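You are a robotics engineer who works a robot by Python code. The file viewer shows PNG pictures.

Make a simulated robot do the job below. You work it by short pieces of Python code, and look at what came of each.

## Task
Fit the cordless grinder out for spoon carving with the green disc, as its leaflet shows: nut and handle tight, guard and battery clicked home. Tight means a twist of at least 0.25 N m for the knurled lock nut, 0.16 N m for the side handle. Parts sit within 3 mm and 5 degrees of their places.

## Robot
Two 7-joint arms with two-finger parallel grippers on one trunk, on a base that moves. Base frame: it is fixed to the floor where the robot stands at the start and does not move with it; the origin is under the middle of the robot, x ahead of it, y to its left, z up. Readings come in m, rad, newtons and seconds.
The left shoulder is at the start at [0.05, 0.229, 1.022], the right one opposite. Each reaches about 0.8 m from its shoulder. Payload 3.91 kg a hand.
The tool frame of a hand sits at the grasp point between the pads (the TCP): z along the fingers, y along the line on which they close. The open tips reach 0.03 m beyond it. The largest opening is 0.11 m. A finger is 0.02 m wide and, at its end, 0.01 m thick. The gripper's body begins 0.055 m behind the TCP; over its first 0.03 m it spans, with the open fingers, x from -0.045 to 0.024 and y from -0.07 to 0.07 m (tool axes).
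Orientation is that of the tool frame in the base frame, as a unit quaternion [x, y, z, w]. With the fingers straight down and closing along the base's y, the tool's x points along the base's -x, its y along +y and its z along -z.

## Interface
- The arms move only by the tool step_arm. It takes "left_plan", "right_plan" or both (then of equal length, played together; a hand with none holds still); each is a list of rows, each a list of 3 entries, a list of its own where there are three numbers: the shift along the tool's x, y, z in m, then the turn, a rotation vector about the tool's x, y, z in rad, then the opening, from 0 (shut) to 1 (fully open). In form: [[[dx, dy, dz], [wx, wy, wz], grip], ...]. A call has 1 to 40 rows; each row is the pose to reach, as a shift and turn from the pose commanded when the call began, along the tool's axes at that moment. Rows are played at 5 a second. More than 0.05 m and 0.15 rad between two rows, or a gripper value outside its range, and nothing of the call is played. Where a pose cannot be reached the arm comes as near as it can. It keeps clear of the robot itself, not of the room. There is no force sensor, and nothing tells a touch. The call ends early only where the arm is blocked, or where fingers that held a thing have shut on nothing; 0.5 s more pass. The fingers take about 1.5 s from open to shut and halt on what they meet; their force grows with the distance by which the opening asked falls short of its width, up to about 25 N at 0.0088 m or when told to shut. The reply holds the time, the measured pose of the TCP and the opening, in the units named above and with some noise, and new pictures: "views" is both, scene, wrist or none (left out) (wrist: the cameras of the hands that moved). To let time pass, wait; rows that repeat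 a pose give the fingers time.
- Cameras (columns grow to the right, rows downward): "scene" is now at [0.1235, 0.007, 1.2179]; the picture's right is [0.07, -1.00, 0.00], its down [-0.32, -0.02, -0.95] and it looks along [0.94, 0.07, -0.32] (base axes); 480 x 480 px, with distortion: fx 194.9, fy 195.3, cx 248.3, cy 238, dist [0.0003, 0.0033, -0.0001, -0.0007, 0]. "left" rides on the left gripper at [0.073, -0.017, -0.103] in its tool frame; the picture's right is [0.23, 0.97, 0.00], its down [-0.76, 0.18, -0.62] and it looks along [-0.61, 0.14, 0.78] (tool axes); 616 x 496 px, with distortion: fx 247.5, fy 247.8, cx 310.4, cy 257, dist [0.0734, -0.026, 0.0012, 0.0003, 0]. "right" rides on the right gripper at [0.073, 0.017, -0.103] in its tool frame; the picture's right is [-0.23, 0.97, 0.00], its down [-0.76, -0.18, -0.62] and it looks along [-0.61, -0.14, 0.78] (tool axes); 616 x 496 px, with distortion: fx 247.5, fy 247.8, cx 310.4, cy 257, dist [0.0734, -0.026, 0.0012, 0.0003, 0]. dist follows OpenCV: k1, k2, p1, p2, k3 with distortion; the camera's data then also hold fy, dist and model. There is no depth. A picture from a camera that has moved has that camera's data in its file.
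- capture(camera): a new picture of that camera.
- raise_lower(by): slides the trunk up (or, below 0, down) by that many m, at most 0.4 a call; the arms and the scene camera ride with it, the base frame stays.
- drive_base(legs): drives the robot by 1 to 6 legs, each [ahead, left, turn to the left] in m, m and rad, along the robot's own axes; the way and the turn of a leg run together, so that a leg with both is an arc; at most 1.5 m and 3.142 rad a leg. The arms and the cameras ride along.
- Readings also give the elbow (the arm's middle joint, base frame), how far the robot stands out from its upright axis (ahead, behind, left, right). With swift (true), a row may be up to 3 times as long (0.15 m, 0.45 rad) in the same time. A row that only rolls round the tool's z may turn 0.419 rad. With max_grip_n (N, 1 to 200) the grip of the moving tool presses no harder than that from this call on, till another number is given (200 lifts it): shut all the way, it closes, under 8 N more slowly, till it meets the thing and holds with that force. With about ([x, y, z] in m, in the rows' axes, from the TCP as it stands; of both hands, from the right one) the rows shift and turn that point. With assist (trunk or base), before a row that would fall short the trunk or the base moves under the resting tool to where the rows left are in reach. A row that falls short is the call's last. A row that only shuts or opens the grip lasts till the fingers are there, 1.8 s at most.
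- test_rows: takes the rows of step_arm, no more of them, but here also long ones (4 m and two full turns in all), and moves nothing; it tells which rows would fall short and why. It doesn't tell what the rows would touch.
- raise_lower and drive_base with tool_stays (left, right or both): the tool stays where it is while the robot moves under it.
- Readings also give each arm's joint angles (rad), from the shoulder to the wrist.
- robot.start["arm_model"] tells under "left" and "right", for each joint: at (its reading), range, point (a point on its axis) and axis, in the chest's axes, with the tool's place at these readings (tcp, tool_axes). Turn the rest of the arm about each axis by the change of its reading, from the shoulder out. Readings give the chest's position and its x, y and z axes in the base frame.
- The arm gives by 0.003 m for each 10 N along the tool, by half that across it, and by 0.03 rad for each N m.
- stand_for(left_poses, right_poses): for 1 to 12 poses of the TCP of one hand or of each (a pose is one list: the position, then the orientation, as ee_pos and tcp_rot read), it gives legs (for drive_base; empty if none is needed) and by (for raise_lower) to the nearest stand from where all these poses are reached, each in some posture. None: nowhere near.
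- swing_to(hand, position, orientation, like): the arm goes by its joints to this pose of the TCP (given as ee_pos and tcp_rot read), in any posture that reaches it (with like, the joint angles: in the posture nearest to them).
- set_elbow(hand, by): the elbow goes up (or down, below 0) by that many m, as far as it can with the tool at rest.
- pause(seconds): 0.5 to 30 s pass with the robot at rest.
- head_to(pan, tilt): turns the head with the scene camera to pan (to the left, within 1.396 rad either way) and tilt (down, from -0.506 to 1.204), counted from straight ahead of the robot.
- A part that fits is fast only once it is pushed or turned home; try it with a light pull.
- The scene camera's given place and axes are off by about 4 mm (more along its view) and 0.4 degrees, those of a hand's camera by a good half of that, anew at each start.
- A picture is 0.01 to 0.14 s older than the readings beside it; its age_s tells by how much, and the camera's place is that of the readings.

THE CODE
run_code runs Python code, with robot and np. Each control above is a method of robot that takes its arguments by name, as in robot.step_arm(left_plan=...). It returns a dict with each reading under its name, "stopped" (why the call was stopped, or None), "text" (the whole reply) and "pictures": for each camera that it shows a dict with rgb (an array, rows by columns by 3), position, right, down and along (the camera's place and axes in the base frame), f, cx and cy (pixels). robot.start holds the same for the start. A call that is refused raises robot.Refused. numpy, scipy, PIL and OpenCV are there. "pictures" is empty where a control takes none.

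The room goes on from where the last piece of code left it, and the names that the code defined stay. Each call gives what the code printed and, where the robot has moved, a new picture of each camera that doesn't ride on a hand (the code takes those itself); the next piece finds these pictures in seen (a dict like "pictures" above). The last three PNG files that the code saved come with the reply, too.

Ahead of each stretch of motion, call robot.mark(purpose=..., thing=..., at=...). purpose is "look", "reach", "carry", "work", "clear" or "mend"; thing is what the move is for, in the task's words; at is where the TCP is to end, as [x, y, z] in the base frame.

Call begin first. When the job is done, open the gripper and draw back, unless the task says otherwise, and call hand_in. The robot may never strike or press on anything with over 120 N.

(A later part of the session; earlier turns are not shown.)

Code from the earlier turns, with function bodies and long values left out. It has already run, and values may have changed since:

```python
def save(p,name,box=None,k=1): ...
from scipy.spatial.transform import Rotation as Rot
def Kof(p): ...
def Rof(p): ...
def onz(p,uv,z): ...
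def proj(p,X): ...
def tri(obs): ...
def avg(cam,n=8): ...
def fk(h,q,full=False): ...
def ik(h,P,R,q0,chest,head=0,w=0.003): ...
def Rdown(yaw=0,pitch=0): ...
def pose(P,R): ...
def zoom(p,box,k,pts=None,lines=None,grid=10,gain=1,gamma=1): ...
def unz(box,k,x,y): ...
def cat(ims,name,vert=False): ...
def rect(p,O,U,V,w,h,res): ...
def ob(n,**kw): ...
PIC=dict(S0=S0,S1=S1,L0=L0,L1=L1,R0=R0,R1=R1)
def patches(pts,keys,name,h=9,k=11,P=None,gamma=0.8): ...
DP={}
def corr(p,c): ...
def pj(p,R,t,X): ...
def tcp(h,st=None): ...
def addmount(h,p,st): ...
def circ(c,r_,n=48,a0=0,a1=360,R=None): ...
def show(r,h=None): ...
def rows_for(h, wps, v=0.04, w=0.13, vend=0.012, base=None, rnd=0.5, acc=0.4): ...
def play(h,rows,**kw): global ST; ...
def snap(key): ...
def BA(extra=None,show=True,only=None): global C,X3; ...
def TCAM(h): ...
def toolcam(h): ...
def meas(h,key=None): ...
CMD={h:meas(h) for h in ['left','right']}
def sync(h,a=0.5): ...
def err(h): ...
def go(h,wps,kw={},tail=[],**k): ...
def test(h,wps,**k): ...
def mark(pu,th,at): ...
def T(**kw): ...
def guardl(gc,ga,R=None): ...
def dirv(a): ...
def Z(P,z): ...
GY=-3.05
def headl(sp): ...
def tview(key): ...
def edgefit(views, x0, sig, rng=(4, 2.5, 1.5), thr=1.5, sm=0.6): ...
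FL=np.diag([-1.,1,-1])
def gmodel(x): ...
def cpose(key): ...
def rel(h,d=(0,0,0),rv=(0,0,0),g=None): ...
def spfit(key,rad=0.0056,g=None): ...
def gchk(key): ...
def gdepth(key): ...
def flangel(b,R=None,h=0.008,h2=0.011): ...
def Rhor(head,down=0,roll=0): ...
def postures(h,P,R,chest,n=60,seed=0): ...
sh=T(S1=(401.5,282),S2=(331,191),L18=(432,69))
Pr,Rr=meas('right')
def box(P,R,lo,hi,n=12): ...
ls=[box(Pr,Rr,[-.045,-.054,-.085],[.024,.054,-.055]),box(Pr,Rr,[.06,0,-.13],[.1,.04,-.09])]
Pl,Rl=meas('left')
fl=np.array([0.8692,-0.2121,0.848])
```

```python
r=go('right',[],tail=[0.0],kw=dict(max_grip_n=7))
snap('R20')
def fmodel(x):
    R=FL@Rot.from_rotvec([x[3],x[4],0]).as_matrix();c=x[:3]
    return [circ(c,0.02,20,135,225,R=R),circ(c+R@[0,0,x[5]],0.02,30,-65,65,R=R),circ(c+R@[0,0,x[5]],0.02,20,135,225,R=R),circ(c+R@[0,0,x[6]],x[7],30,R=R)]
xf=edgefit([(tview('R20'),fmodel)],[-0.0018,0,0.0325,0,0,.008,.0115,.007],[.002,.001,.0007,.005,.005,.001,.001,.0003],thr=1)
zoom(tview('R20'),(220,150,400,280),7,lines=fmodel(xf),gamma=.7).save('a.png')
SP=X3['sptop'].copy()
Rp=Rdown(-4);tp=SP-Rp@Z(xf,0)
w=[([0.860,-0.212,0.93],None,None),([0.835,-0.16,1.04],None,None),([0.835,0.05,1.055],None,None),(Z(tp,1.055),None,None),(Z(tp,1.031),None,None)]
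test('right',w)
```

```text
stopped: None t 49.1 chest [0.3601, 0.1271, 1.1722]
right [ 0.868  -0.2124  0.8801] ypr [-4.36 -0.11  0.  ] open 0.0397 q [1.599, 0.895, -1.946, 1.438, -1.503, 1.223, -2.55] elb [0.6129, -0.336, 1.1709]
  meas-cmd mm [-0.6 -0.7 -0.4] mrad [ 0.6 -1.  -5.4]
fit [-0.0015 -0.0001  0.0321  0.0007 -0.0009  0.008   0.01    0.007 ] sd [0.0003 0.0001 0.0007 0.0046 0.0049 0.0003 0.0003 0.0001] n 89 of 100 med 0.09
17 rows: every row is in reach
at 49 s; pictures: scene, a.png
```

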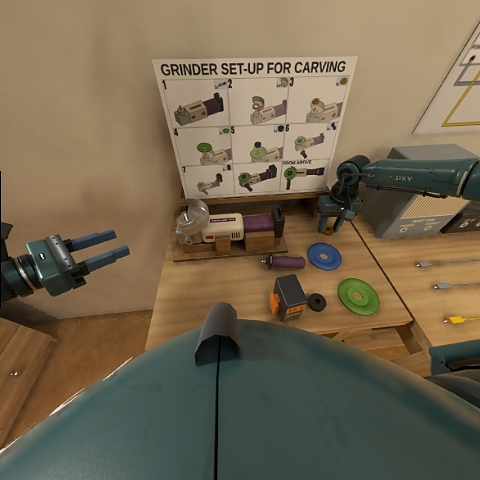

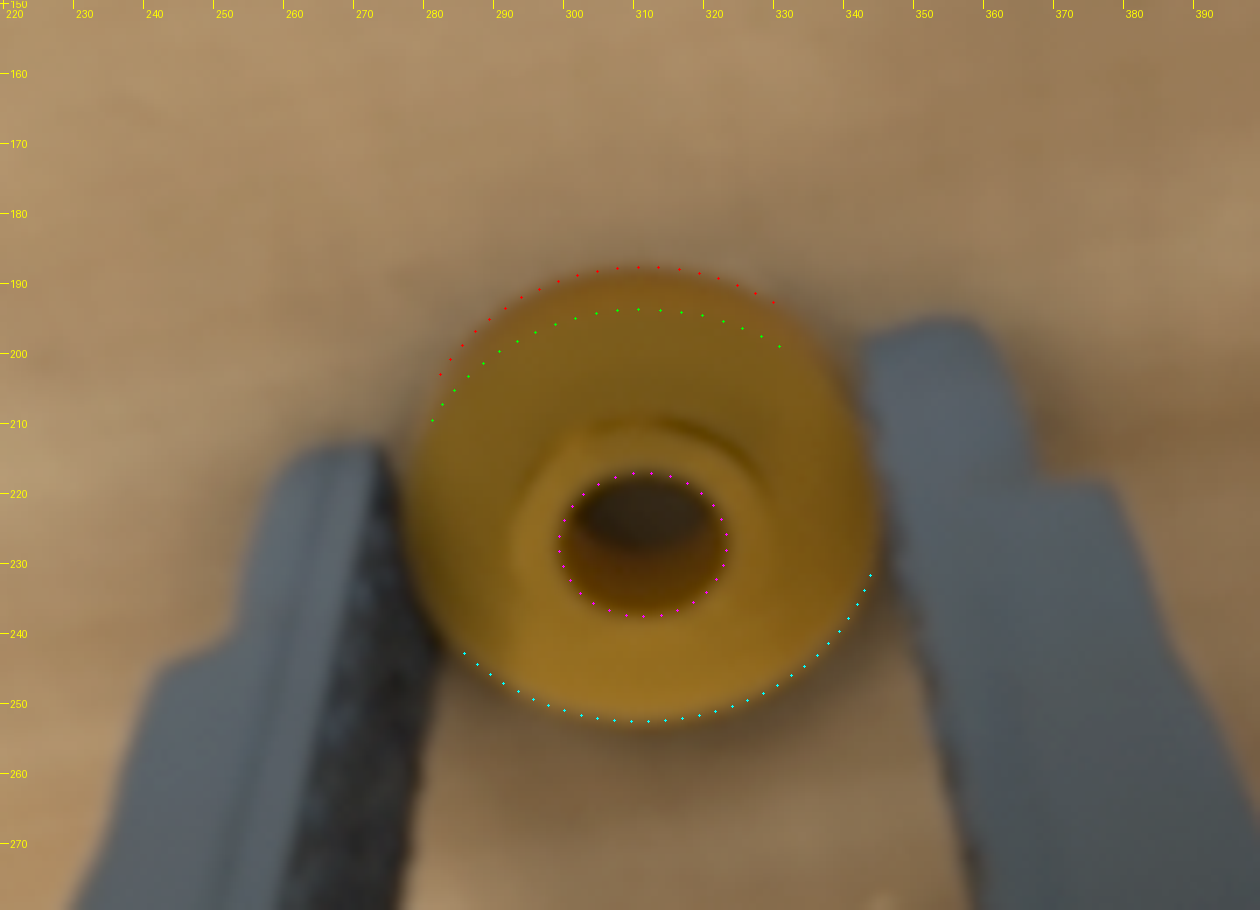

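```python
mark('carry','brass flange',Z(tp,1.002))
r=go('right',w,kw=dict(max_grip_n=12))
snap('R21');snap('L21')
xf2=edgefit([(tview('R21'),fmodel)],xf,[.002,.001,.0007,.02,.02,.0001,.0001,.0001],thr=1)
Pc,Rc=cpose('R21');print(Pc,Pc+Rc@xf2[:3],meas('right')[0])
GC=SP-[0,0,0.024]
ls=guardl(GC,GY-90)
zoom(C['R21'],(180,80,440,300),5,lines=ls,gamma=.8).save('a.png')
C['L21']=dict(C['L18'],rgb=PIC['L21']['rgb'])
zoom(C['L21'],(280,60,400,180),9,lines=flangel(Pc+Rc@xf2[:3],h2=.01)+headl(SP)[:1],gamma=.8).save('b.png')
```

```text
stopped: None t 52.8 chest [0.3604, 0.1285, 1.1707]
right [0.8655 0.2188 1.0294] ypr [-4.36 -0.11  0.  ] open 0.0395 q [1.777, -0.166, -1.756, 0.942, -1.278, 1.517, -1.997] elb [0.7017, -0.0357, 1.2292]
  meas-cmd mm [ 0.9 -0.3 -1.3] mrad [-0.2 -0.9 -4.7]
fit [-0.0018 -0.0001  0.0324  0.0141 -0.0139  0.008   0.01    0.0071] sd [0.0003 0.0001 0.0004 0.0128 0.0097 0.0001 0.0002 0.0001] n 94 of 100 med 0.16
[0.8662 0.2193 1.0299] [0.868  0.2191 0.9975] [0.8659 0.219  1.0297]
at 53 s; pictures: scene, a.png, b.png
```

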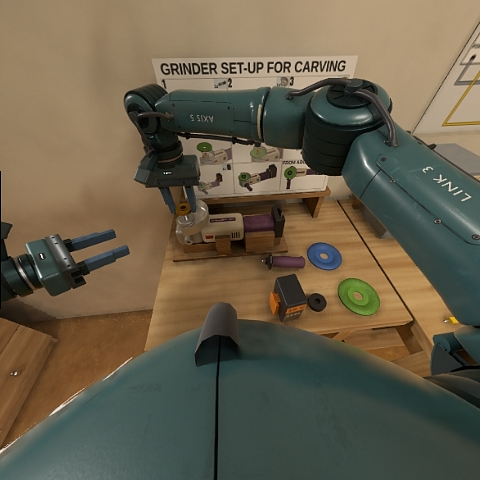

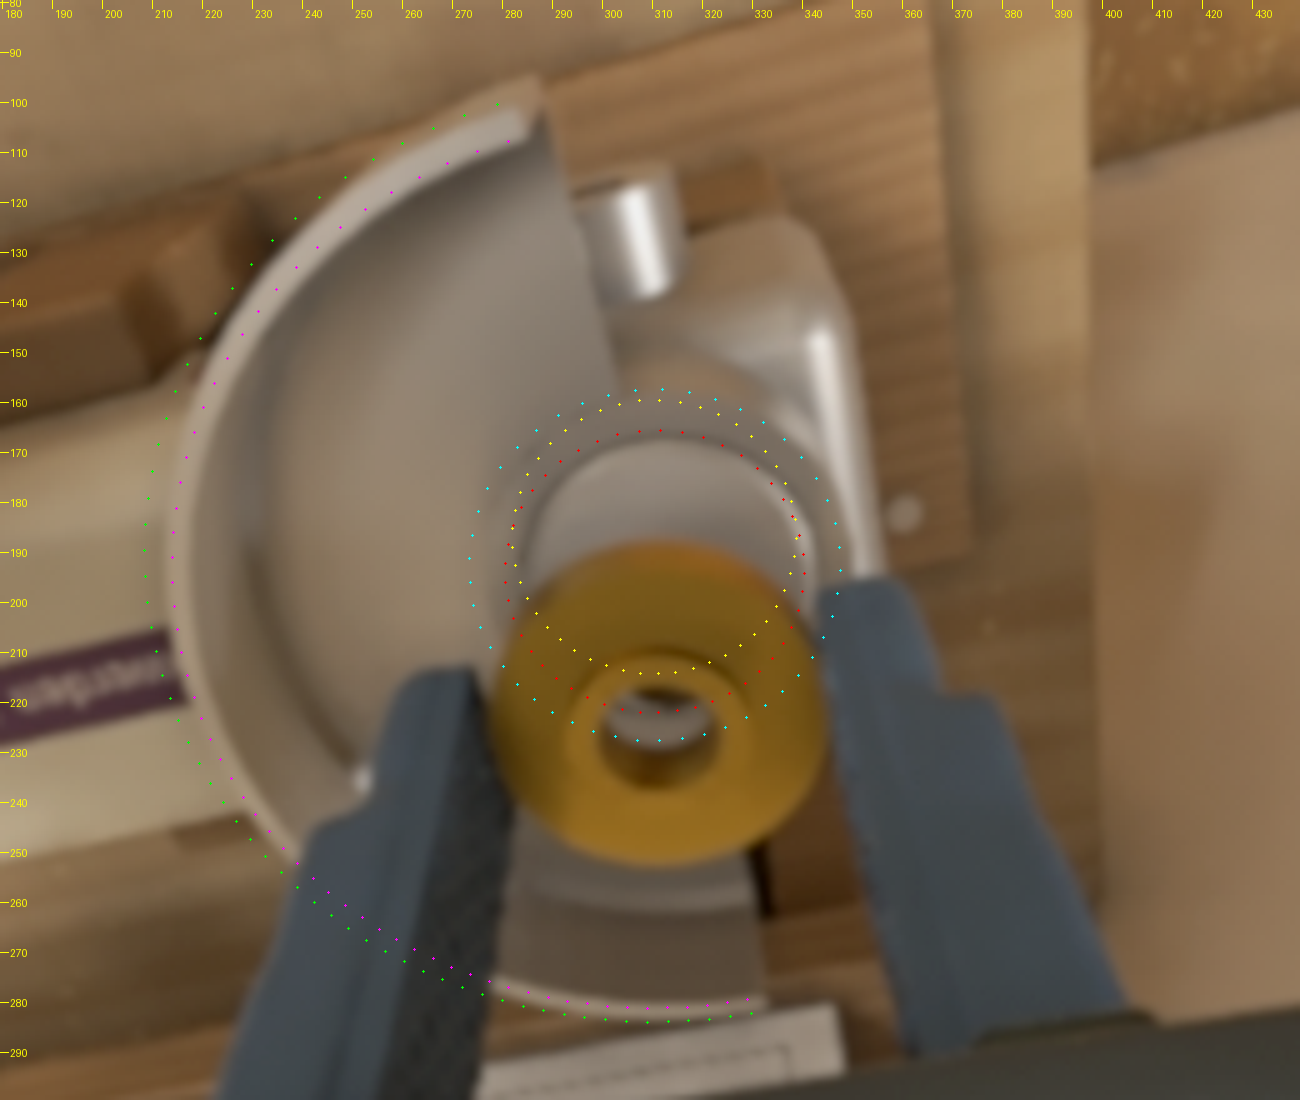

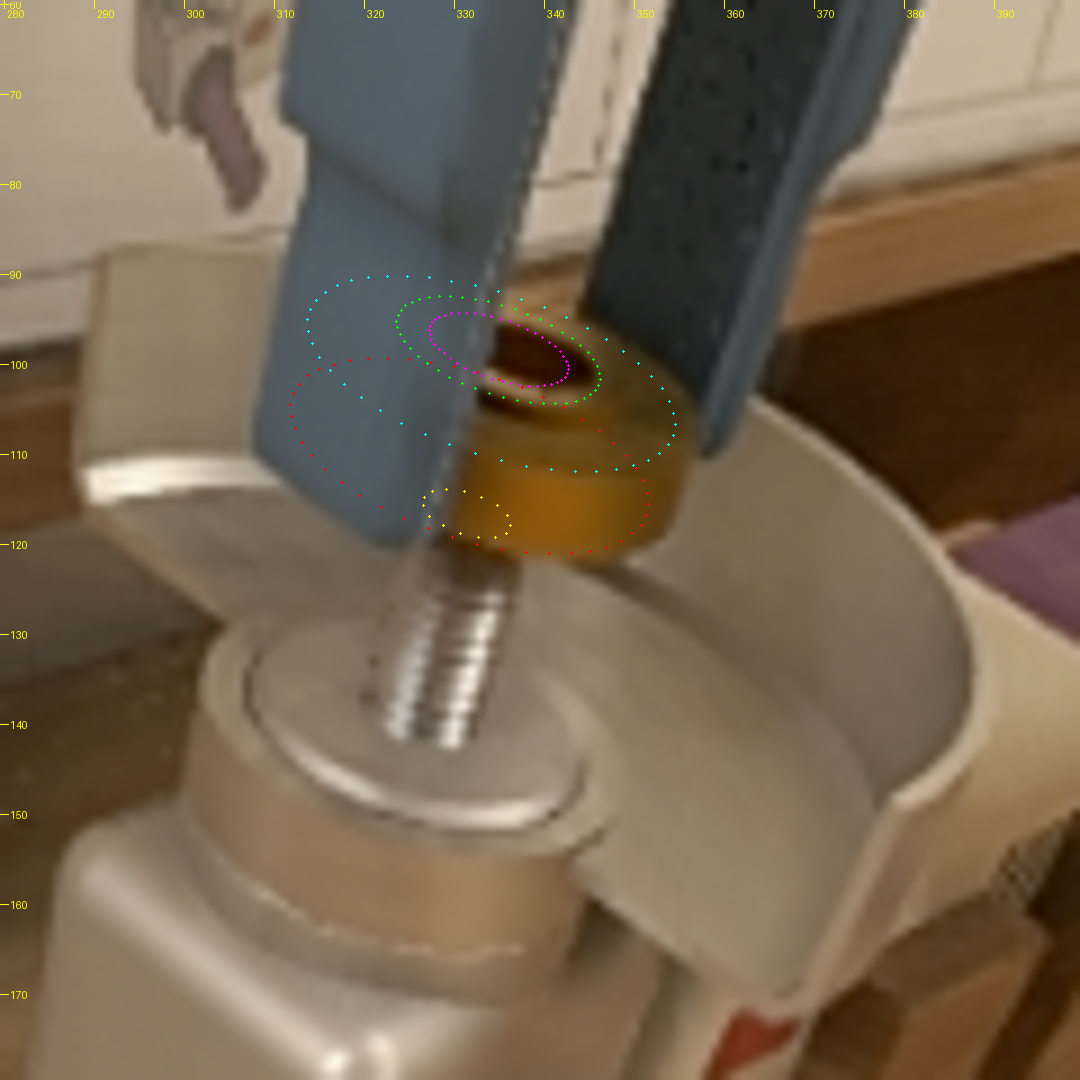

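```python
GC=SP-[0,0,0.0237];RG=Rot.from_euler('z',GY,degrees=True).as_matrix()
def shiftcam(p,d):
    q=dict(p);q['position']=p['position']-np.array(d[:3]);return q
def gR(x): 
    c=GC+x[:3];t=c+[0,0,.025]
    return [circ(t,0.061,30,185,280,R=RG),circ(t,0.0584,30,185,280,R=RG),circ(t,0.061,10,335,358,R=RG),circ(t,0.0584,10,335,358,R=RG),circ(c+[0,0,.0005],0.02,20,120,240,R=RG)]
def gL(x):
    c=GC+x[:3];t=c+[0,0,.025]
    return [circ(t,0.061,24,195,255,R=RG),circ(t,0.0584,24,185,255,R=RG),circ(c,0.026,24,50,170,R=RG),circ(c-[0,0,.012],0.026,20,70,150,R=RG),c+np.linspace([.061,0,.004],[.061,0,.022],8)@RG.T,c+np.linspace([-.061,0,.004],[-.061,0,.022],8)@RG.T]
dR=edgefit([(C['R21'],gR)],[0,0.002,0],[.002,.002,.001],rng=(2,1.5,1.2),thr=1)
dL=edgefit([(C['L21'],gL)],[0,0,0],[.0007,.0007,.0007],rng=(1.5,1.2),thr=1)
cR=shiftcam(C['R21'],dR);cL=shiftcam(C['L21'],dL)
def fR(x): c=x[:3];return [circ(c,0.02,20,135,225),circ(c+[0,0,.008],0.02,30,-65,65),circ(c+[0,0,.01],.007,30)]
def fL(x): c=x[:3];return [circ(c,0.02,15,150,215),circ(c+[0,0,.008],0.02,15,130,215),circ(c+[0,0,.01],.007,20,140,310)]
x=edgefit([(cR,fR),(cL,fL)],Pc+Rc@xf2[:3]-dR,[.002]*3,rng=(2.5,1.5),thr=1);print('flange-spindle',x-SP,'right only',Pc+Rc@xf2[:3]-dR-SP)
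cat([zoom(cR,(200,90,360,290),4.5,lines=gR(np.zeros(3))+fR(x),gamma=.8),zoom(cL,(280,70,395,180),7,lines=gL(np.zeros(3))+fL(x),gamma=.8)],'a.png')
```

```text
fit [ 0.0008  0.0019 -0.0005] sd [0.0001 0.0002 0.0003] n 100 of 100 med 0.29
fit [-0.0002 -0.0015 -0.0006] sd [0.0003 0.0006 0.0004] n 95 of 108 med 0.42
fit [0.8673 0.217  0.9976] sd [0.0001 0.0001 0.0001] n 124 of 130 med 0.29
flange-spindle [ 0.0007 -0.002   0.0056] right only [ 0.0006 -0.0019  0.006 ]
at 53 s; pictures: a.png
```

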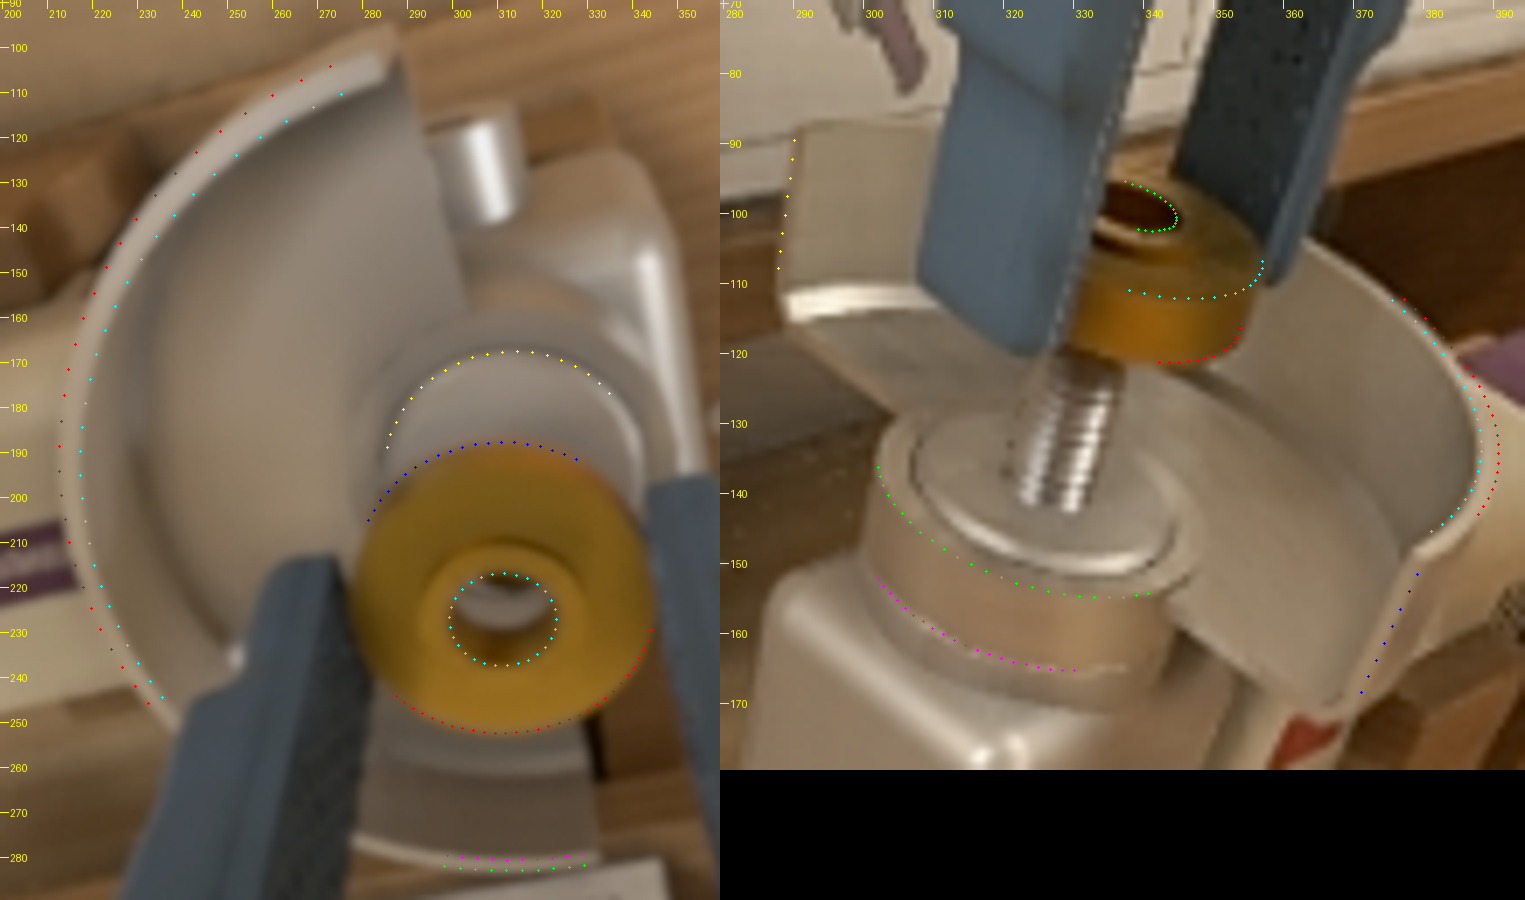

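```python
def fchk(n,g=None):
    global dR
    k='R%d'%n;kl='L%d'%n;snap(k);snap(kl);cl=dict(C['L18'],rgb=PIC[kl]['rgb'])
    xf2=edgefit([(tview(k),fmodel)],xf,[.002,.001,.0007,.02,.02,.0001,.0001,.0001],thr=1)
    Pc,Rc=cpose(k);dR=edgefit([(C[k],gR)],dR,[.002,.002,.001],rng=(2.5,1.5,1.2),thr=1)
    x=Pc+Rc@xf2[:3]-dR;print('flange-spindle',x-SP)
    cat([zoom(shiftcam(C[k],dR),(200,90,360,290),4.5,lines=gR(np.zeros(3))+fR(x),gamma=.8),zoom(cl,(280,70,395,180),7,lines=fL(x),gamma=.8)],'a.png')
r=go('right',[rel('right',[-0.0004,0.0020,-0.004])],v=0.004)
fchk(22)
```

```text
stopped: None t 53.5 chest [0.3604, 0.1285, 1.1707]
right [0.8646 0.2199 1.0258] ypr [-4.36 -0.11  0.  ] open 0.0395 q [1.77, -0.169, -1.759, 0.939, -1.281, 1.511, -1.998] elb [0.7035, -0.0342, 1.2293]
  meas-cmd mm [ 0.5 -1.  -1.8] mrad [ 0.1 -1.3 -5.6]
fit [-0.0018 -0.      0.0325  0.0128 -0.0085  0.008   0.01    0.007 ] sd [0.0003 0.0001 0.0004 0.0107 0.0083 0.0001 0.0001 0.0001] n 97 of 100 med 0.1
fit [-0.0004  0.0021 -0.0018] sd [0.0001 0.0002 0.0003] n 93 of 100 med 0.21
flange-spindle [ 0.0012 -0.0006  0.002 ]
at 54 s; pictures: scene, a.png
```

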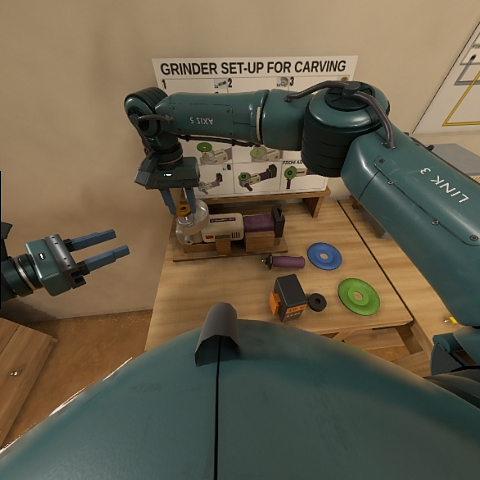

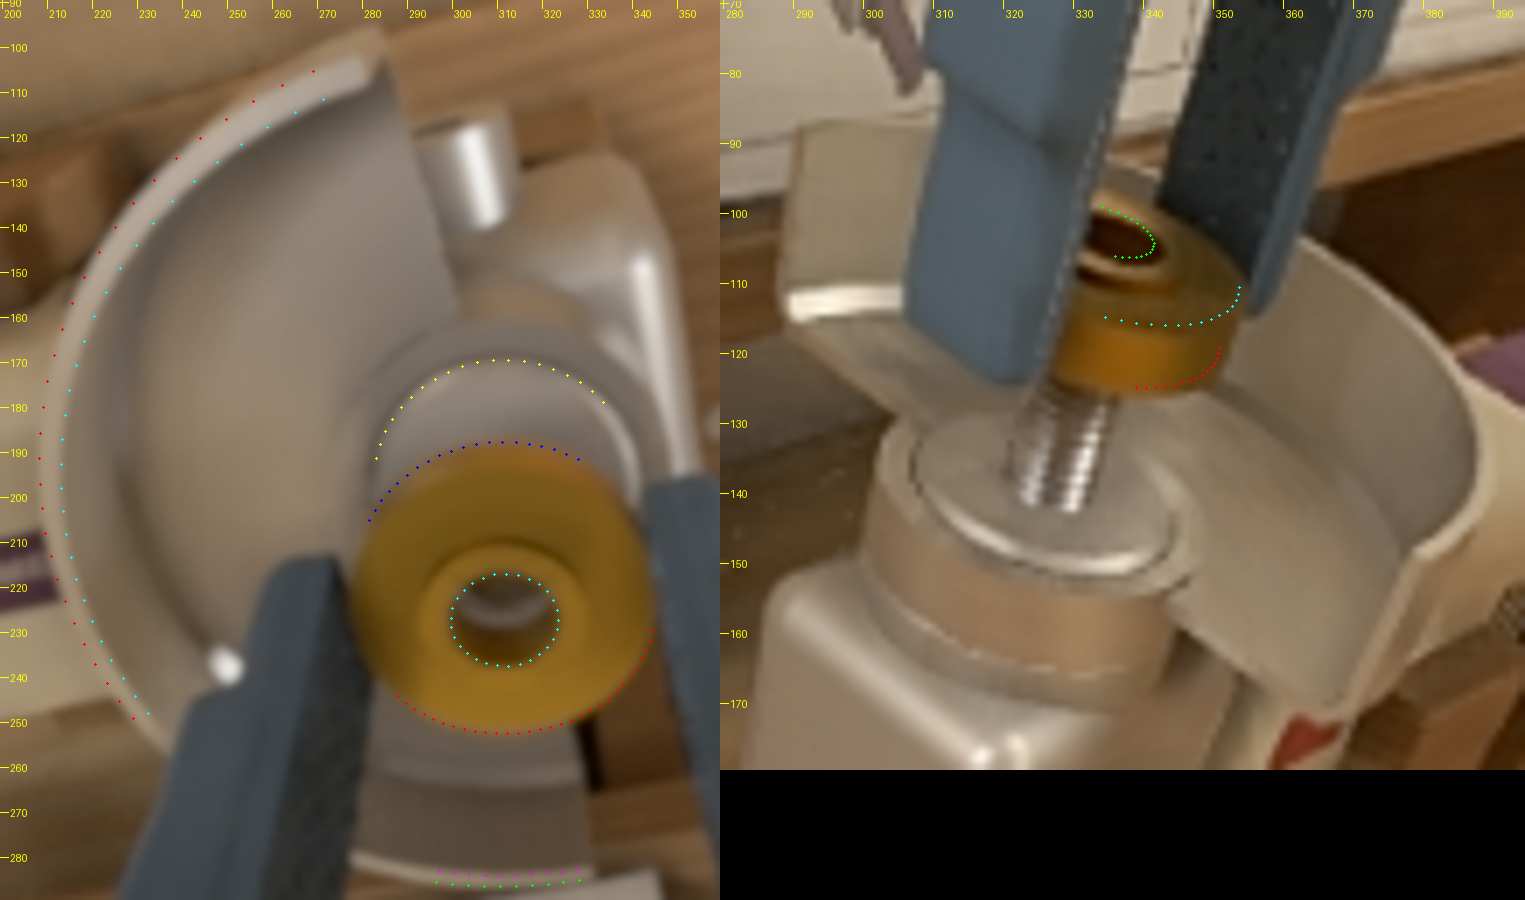

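```python
r=go('right',[rel('right',[-0.0006,0.0006,-0.002]),rel('right',[-0.0006,0.0006,-0.009])],v=0.003,vend=0.004)
fchk(23)
```

```text
stopped: None t 54.9 chest [0.3603, 0.1283, 1.1707]
right [0.8644 0.2214 1.0164] ypr [-4.36 -0.11  0.  ] open 0.0395 q [1.754, -0.173, -1.768, 0.939, -1.29, 1.497, -1.995] elb [0.7051, -0.0346, 1.2219]
  meas-cmd mm [ 0.8 -0.9 -1.4] mrad [-0.3 -1.  -5.6]
fit [-0.0016 -0.0001  0.0322  0.0581 -0.0056  0.008   0.0085  0.0057] sd [0.0003 0.0001 0.0005 0.014  0.0106 0.0001 0.0002 0.0001] n 94 of 100 med 0.2
fit [-0.0001  0.0005 -0.0008] sd [0.0001 0.0001 0.0002] n 95 of 100 med 0.2
flange-spindle [ 0.0003  0.0009 -0.0067]
at 55 s; pictures: scene, a.png
```

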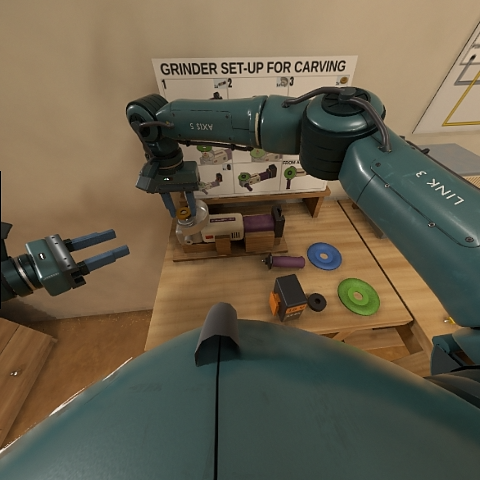

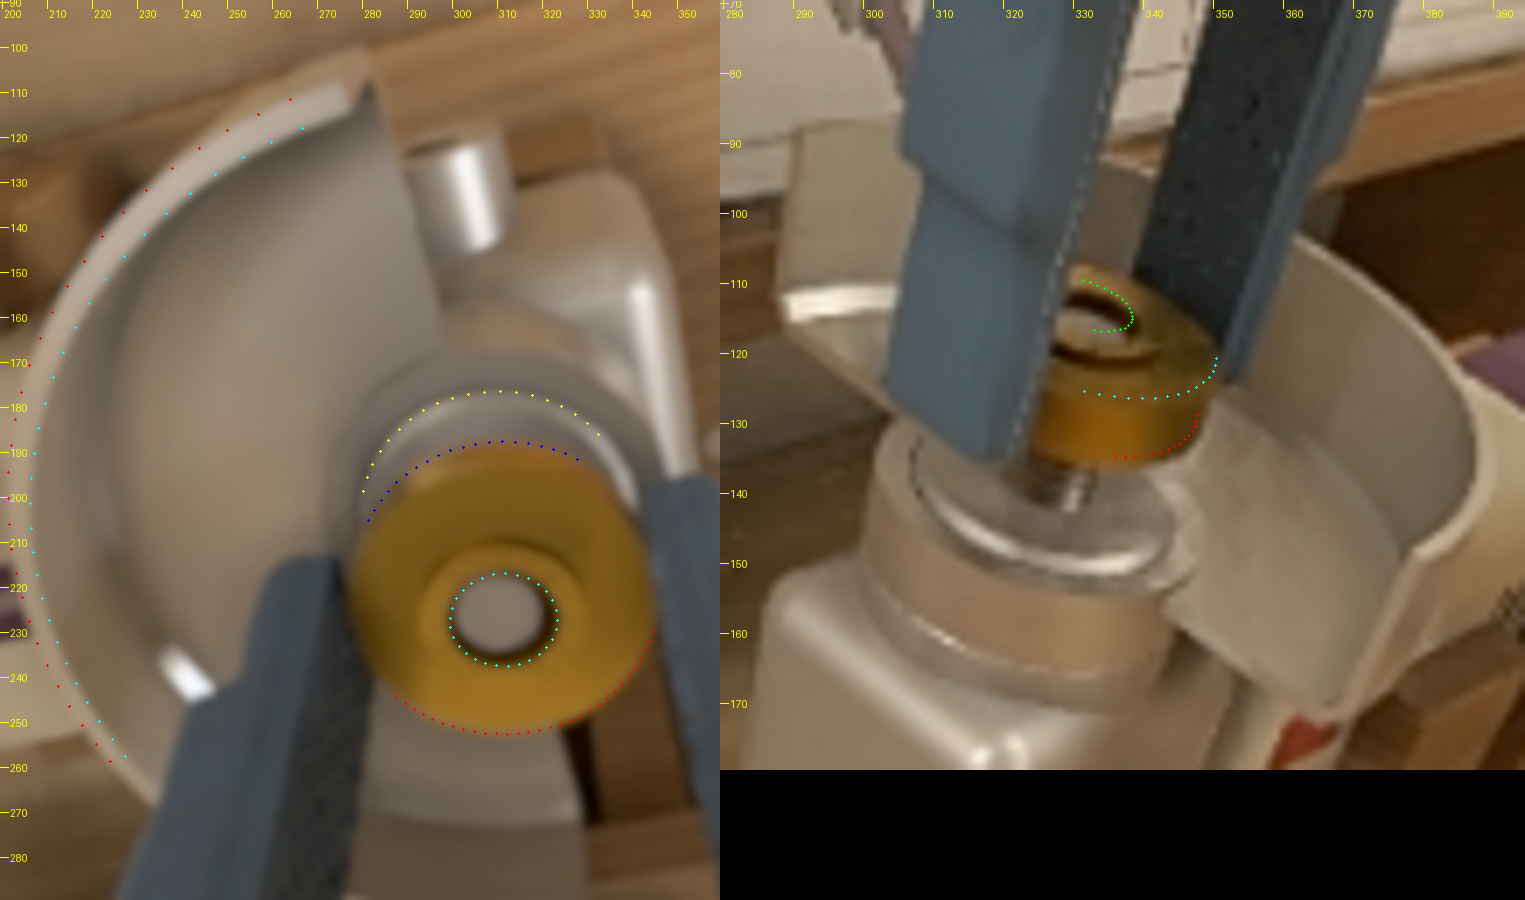

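```python
r=go('right',[rel('right',[0,-0.0005,-0.0168])],v=0.005,vend=0.003)
fchk(24);print(CMD['right'][0])
SEAT_R=CMD['right'][0].copy()
gd=Z(X3['green'],0.848)
def discl(b,r_=0.05,h=0.004): return [circ(b,r_),circ(b+[0,0,h],r_),circ(b+[0,0,h],0.011),circ(b+[0,0,h],0.025)]
cat([zoom(C['R1'],(145,68,240,165),7,lines=discl(gd)),zoom(C['S2'],(330,270,390,325),12,lines=discl(gd))],'b.png')
cat([zoom(C['S0'],(305,285,352,315),15,lines=discl(gd)),zoom(C['L0'],(88,176,158,236),10,lines=discl(gd))],'c.png')
```

```text
stopped: None t 56.2 chest [0.36, 0.1285, 1.1709]
right [0.865  0.2199 1.0015] ypr [-4.36 -0.22  0.12] open 0.0395 q [1.731, -0.168, -1.78, 0.951, -1.304, 1.471, -1.988] elb [0.7051, -0.0358, 1.2132]
  meas-cmd mm [ 0.5 -1.2  0.5] mrad [ 2.  -2.8 -5.9]
fit [-0.0016  0.0003  0.032   0.0237  0.0067  0.0077  0.01    0.007 ] sd [0.0003 0.0001 0.0006 0.0142 0.0106 0.0003 0.0001 0.0001] n 85 of 100 med 0.33
fit [-0.0008  0.0001 -0.0024] sd [0.0001 0.0003 0.0004] n 67 of 100 med 0.26
flange-spindle [-0.0002  0.0017 -0.0197]
[0.8641 0.2214 1.0012]
at 56 s; pictures: scene, a.png, b.png, c.png
```

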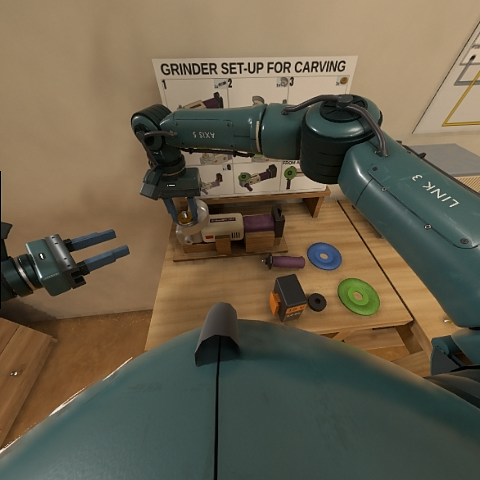

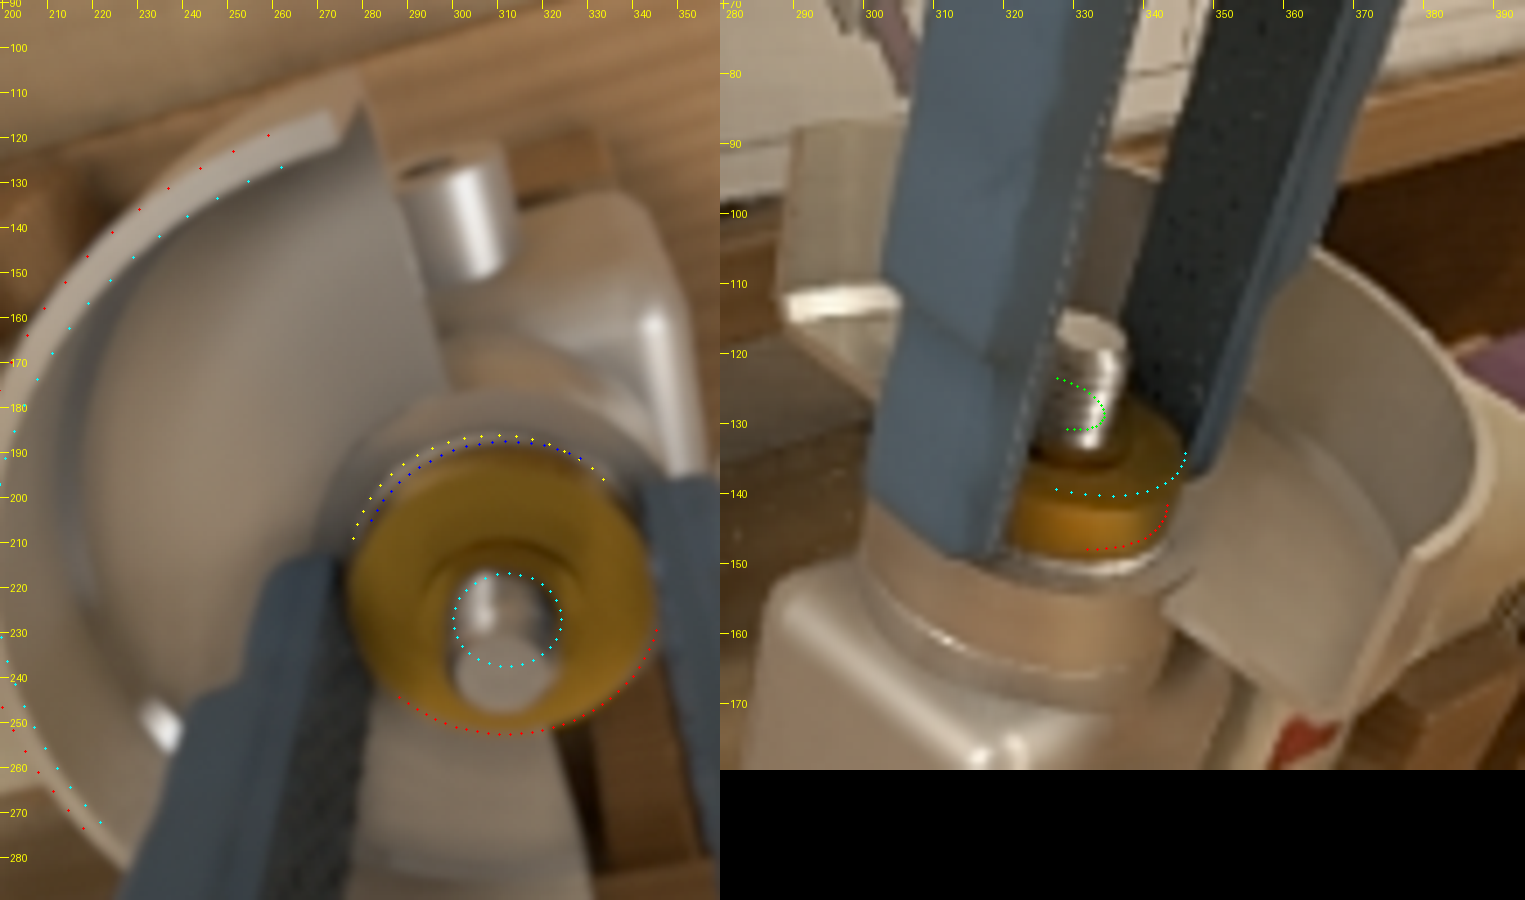

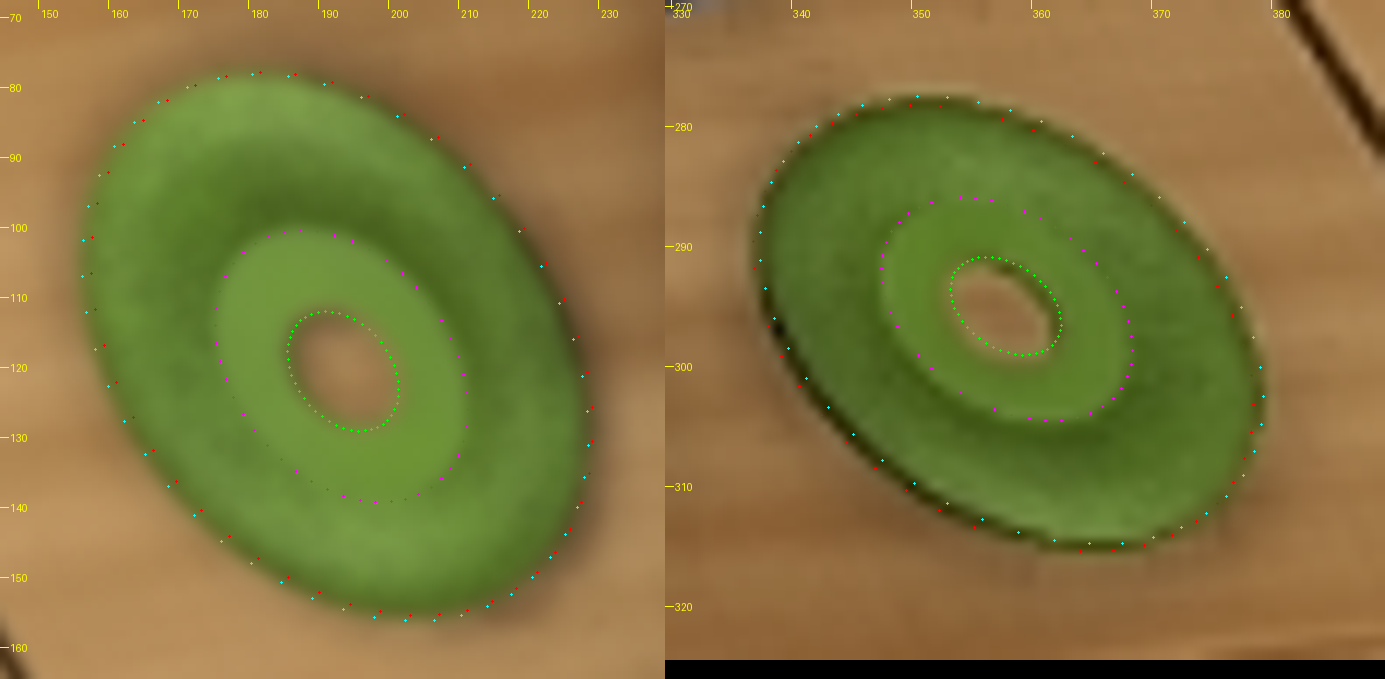

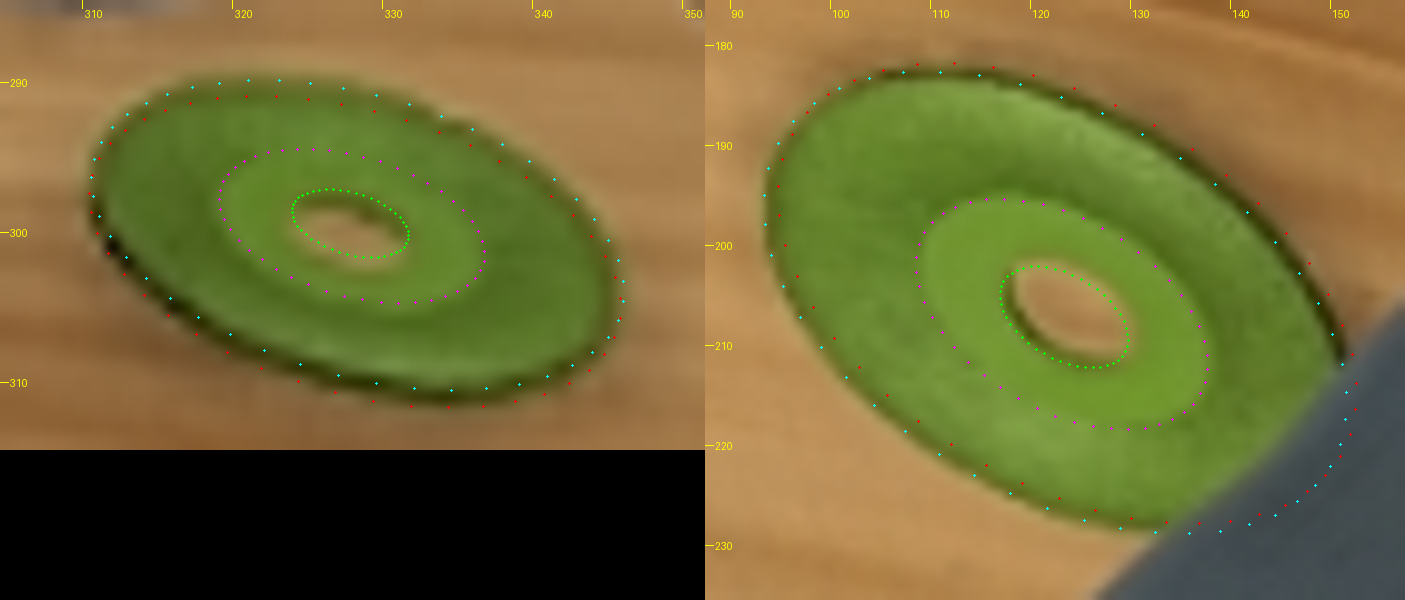

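```python
mark('clear','brass flange',Z(SP,1.04))
r=go('right',[],tail=[0.47])
Rd=Rdown(GY-90);dp=gd+0.0135*Rd[:,0]
w=[rel('right',[0,0,0.048]),([0.74,-0.02,1.045],Rdown(-50),0.8),(Z(dp,0.99),Rd,1.0),(Z(dp,0.912),None,None)]
test('right',w)
mark('reach','green disc',Z(dp,0.8785))
r=go('right',w)
snap('R25');snap('L25');snap('S25')
zoom(C['R25'],(150,80,470,330),4,lines=discl(gd),gamma=.8,grid=20).save('a.png')
zoom(dict(C['L18'],rgb=PIC['L25']['rgb']),(280,70,395,180),9,lines=flangel(SP-[0,0,.0222],h2=.01)[:3],gamma=.8).save('b.png')
```

```text
stopped: None t 56.8 chest [0.36, 0.1282, 1.1708]
right [0.866  0.2189 1.0002] ypr [-4.36 -0.12 -0.11] open 0.051 q [1.73, -0.166, -1.784, 0.956, -1.307, 1.47, -1.984] elb [0.7081, -0.0348, 1.2164]
  meas-cmd mm [ 1.5 -1.9 -0.8] mrad [-2.3 -3.  -6. ]
19 rows: every row is in reach
stopped: None t 61.0 chest [0.3593, 0.1278, 1.1722]
right [ 0.637  -0.1817  0.9126] ypr [-93.08  -0.08  -0.08] open 0.1088 q [1.871, 1.457, -2.19, 2.416, -1.792, 1.335, -0.553] elb [0.4543, -0.4085, 1.1759]
  meas-cmd mm [-3.5 -0.9 -0. ] mrad [-0.9  0.8 -0.2]
at 61 s; pictures: scene, a.png, b.png
```

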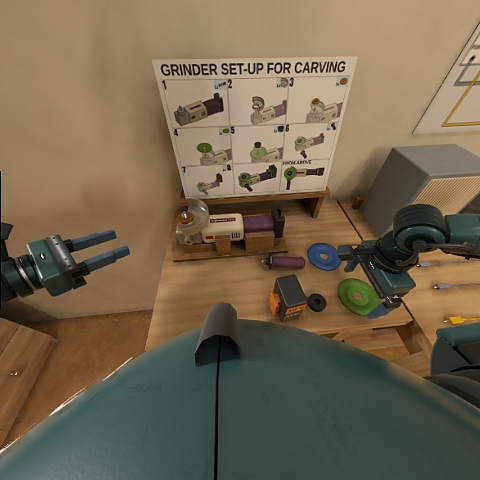

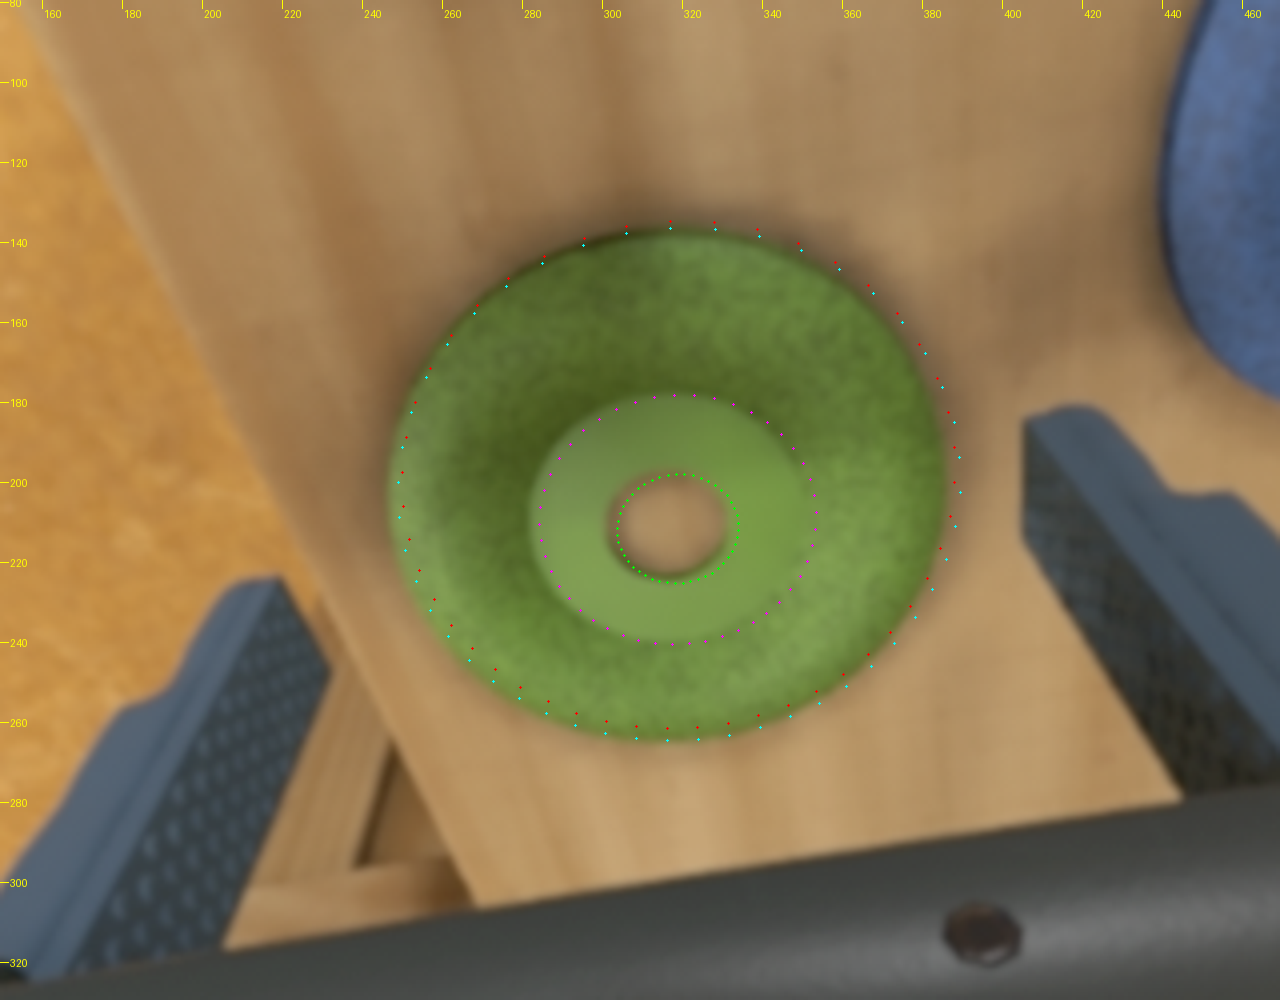

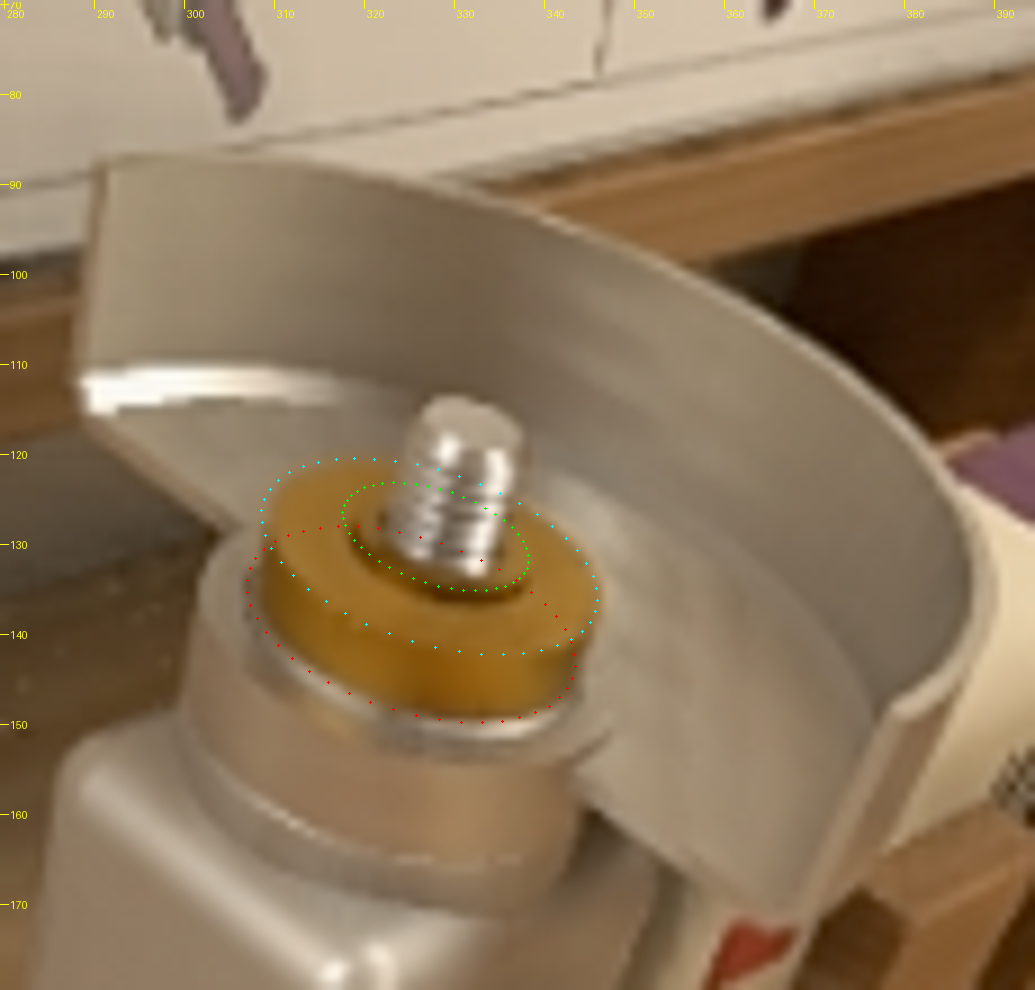

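```python
def dW(x): c=x[:3];return [circ(c+[0,0,x[3]],x[4],50),circ(c+[0,0,x[3]],0.025,40),circ(c+[0,0,x[3]],x[5],20,0,180)]
x=edgefit([(C['R25'],dW)],[gd[0]-.002,gd[1],0.848,0.003,0.05,0.011],[.003,.003,.0003,.001,.0005,.0005],thr=1)
Pc,Rc=cpose('R25');print(Rc.T@(x[:3]-Pc))
gd=x[:3].copy();dp=gd+0.013*Rd[:,0]
d=Z(dp-Pc,0.8787-meas('right')[0][2]);print(d)
r=go('right',[rel('right',Z(d,-0.018)),rel('right',d)],v=0.012,vend=0.005)
snap('R26')
x=edgefit([(C['R26'],dW)],x,[.003,.003,.0003,.001,.0005,.0005],thr=1)
Pc,Rc=cpose('R26');print(Rc.T@(x[:3]-Pc),meas('right')[0])
zoom(C['R26'],(180,130,450,310),5,lines=dW(x),gamma=.8,grid=20).save('a.png')
```

```text
fit [ 0.6378 -0.1937  0.848   0.0028  0.0503  0.0114] sd [0.0001 0.0003 0.0003 0.0006 0.0002 0.0001] n 106 of 110 med 0.22
[-0.0127  0.0013  0.0634]
[ 0.0013  0.0002 -0.0333]
stopped: None t 62.6 chest [0.3591, 0.1271, 1.1709]
right [ 0.6408 -0.1805  0.8806] ypr [-93.08   0.     0.  ] open 0.1084 q [1.758, 1.407, -2.197, 2.365, -1.874, 1.243, -0.529] elb [0.4714, -0.4054, 1.1728]
  meas-cmd mm [-0.6  0.   2.1] mrad [0.2 0.5 0.1]
fit [ 0.6373 -0.194   0.848   0.0042  0.0503  0.0113] sd [0.0001 0.0002 0.0003 0.0005 0.0002 0.0001] n 95 of 110 med 0.19
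[-0.0144 -0.0034  0.033 ] [ 0.6412 -0.1802  0.8808]
at 63 s; pictures: scene, a.png
```

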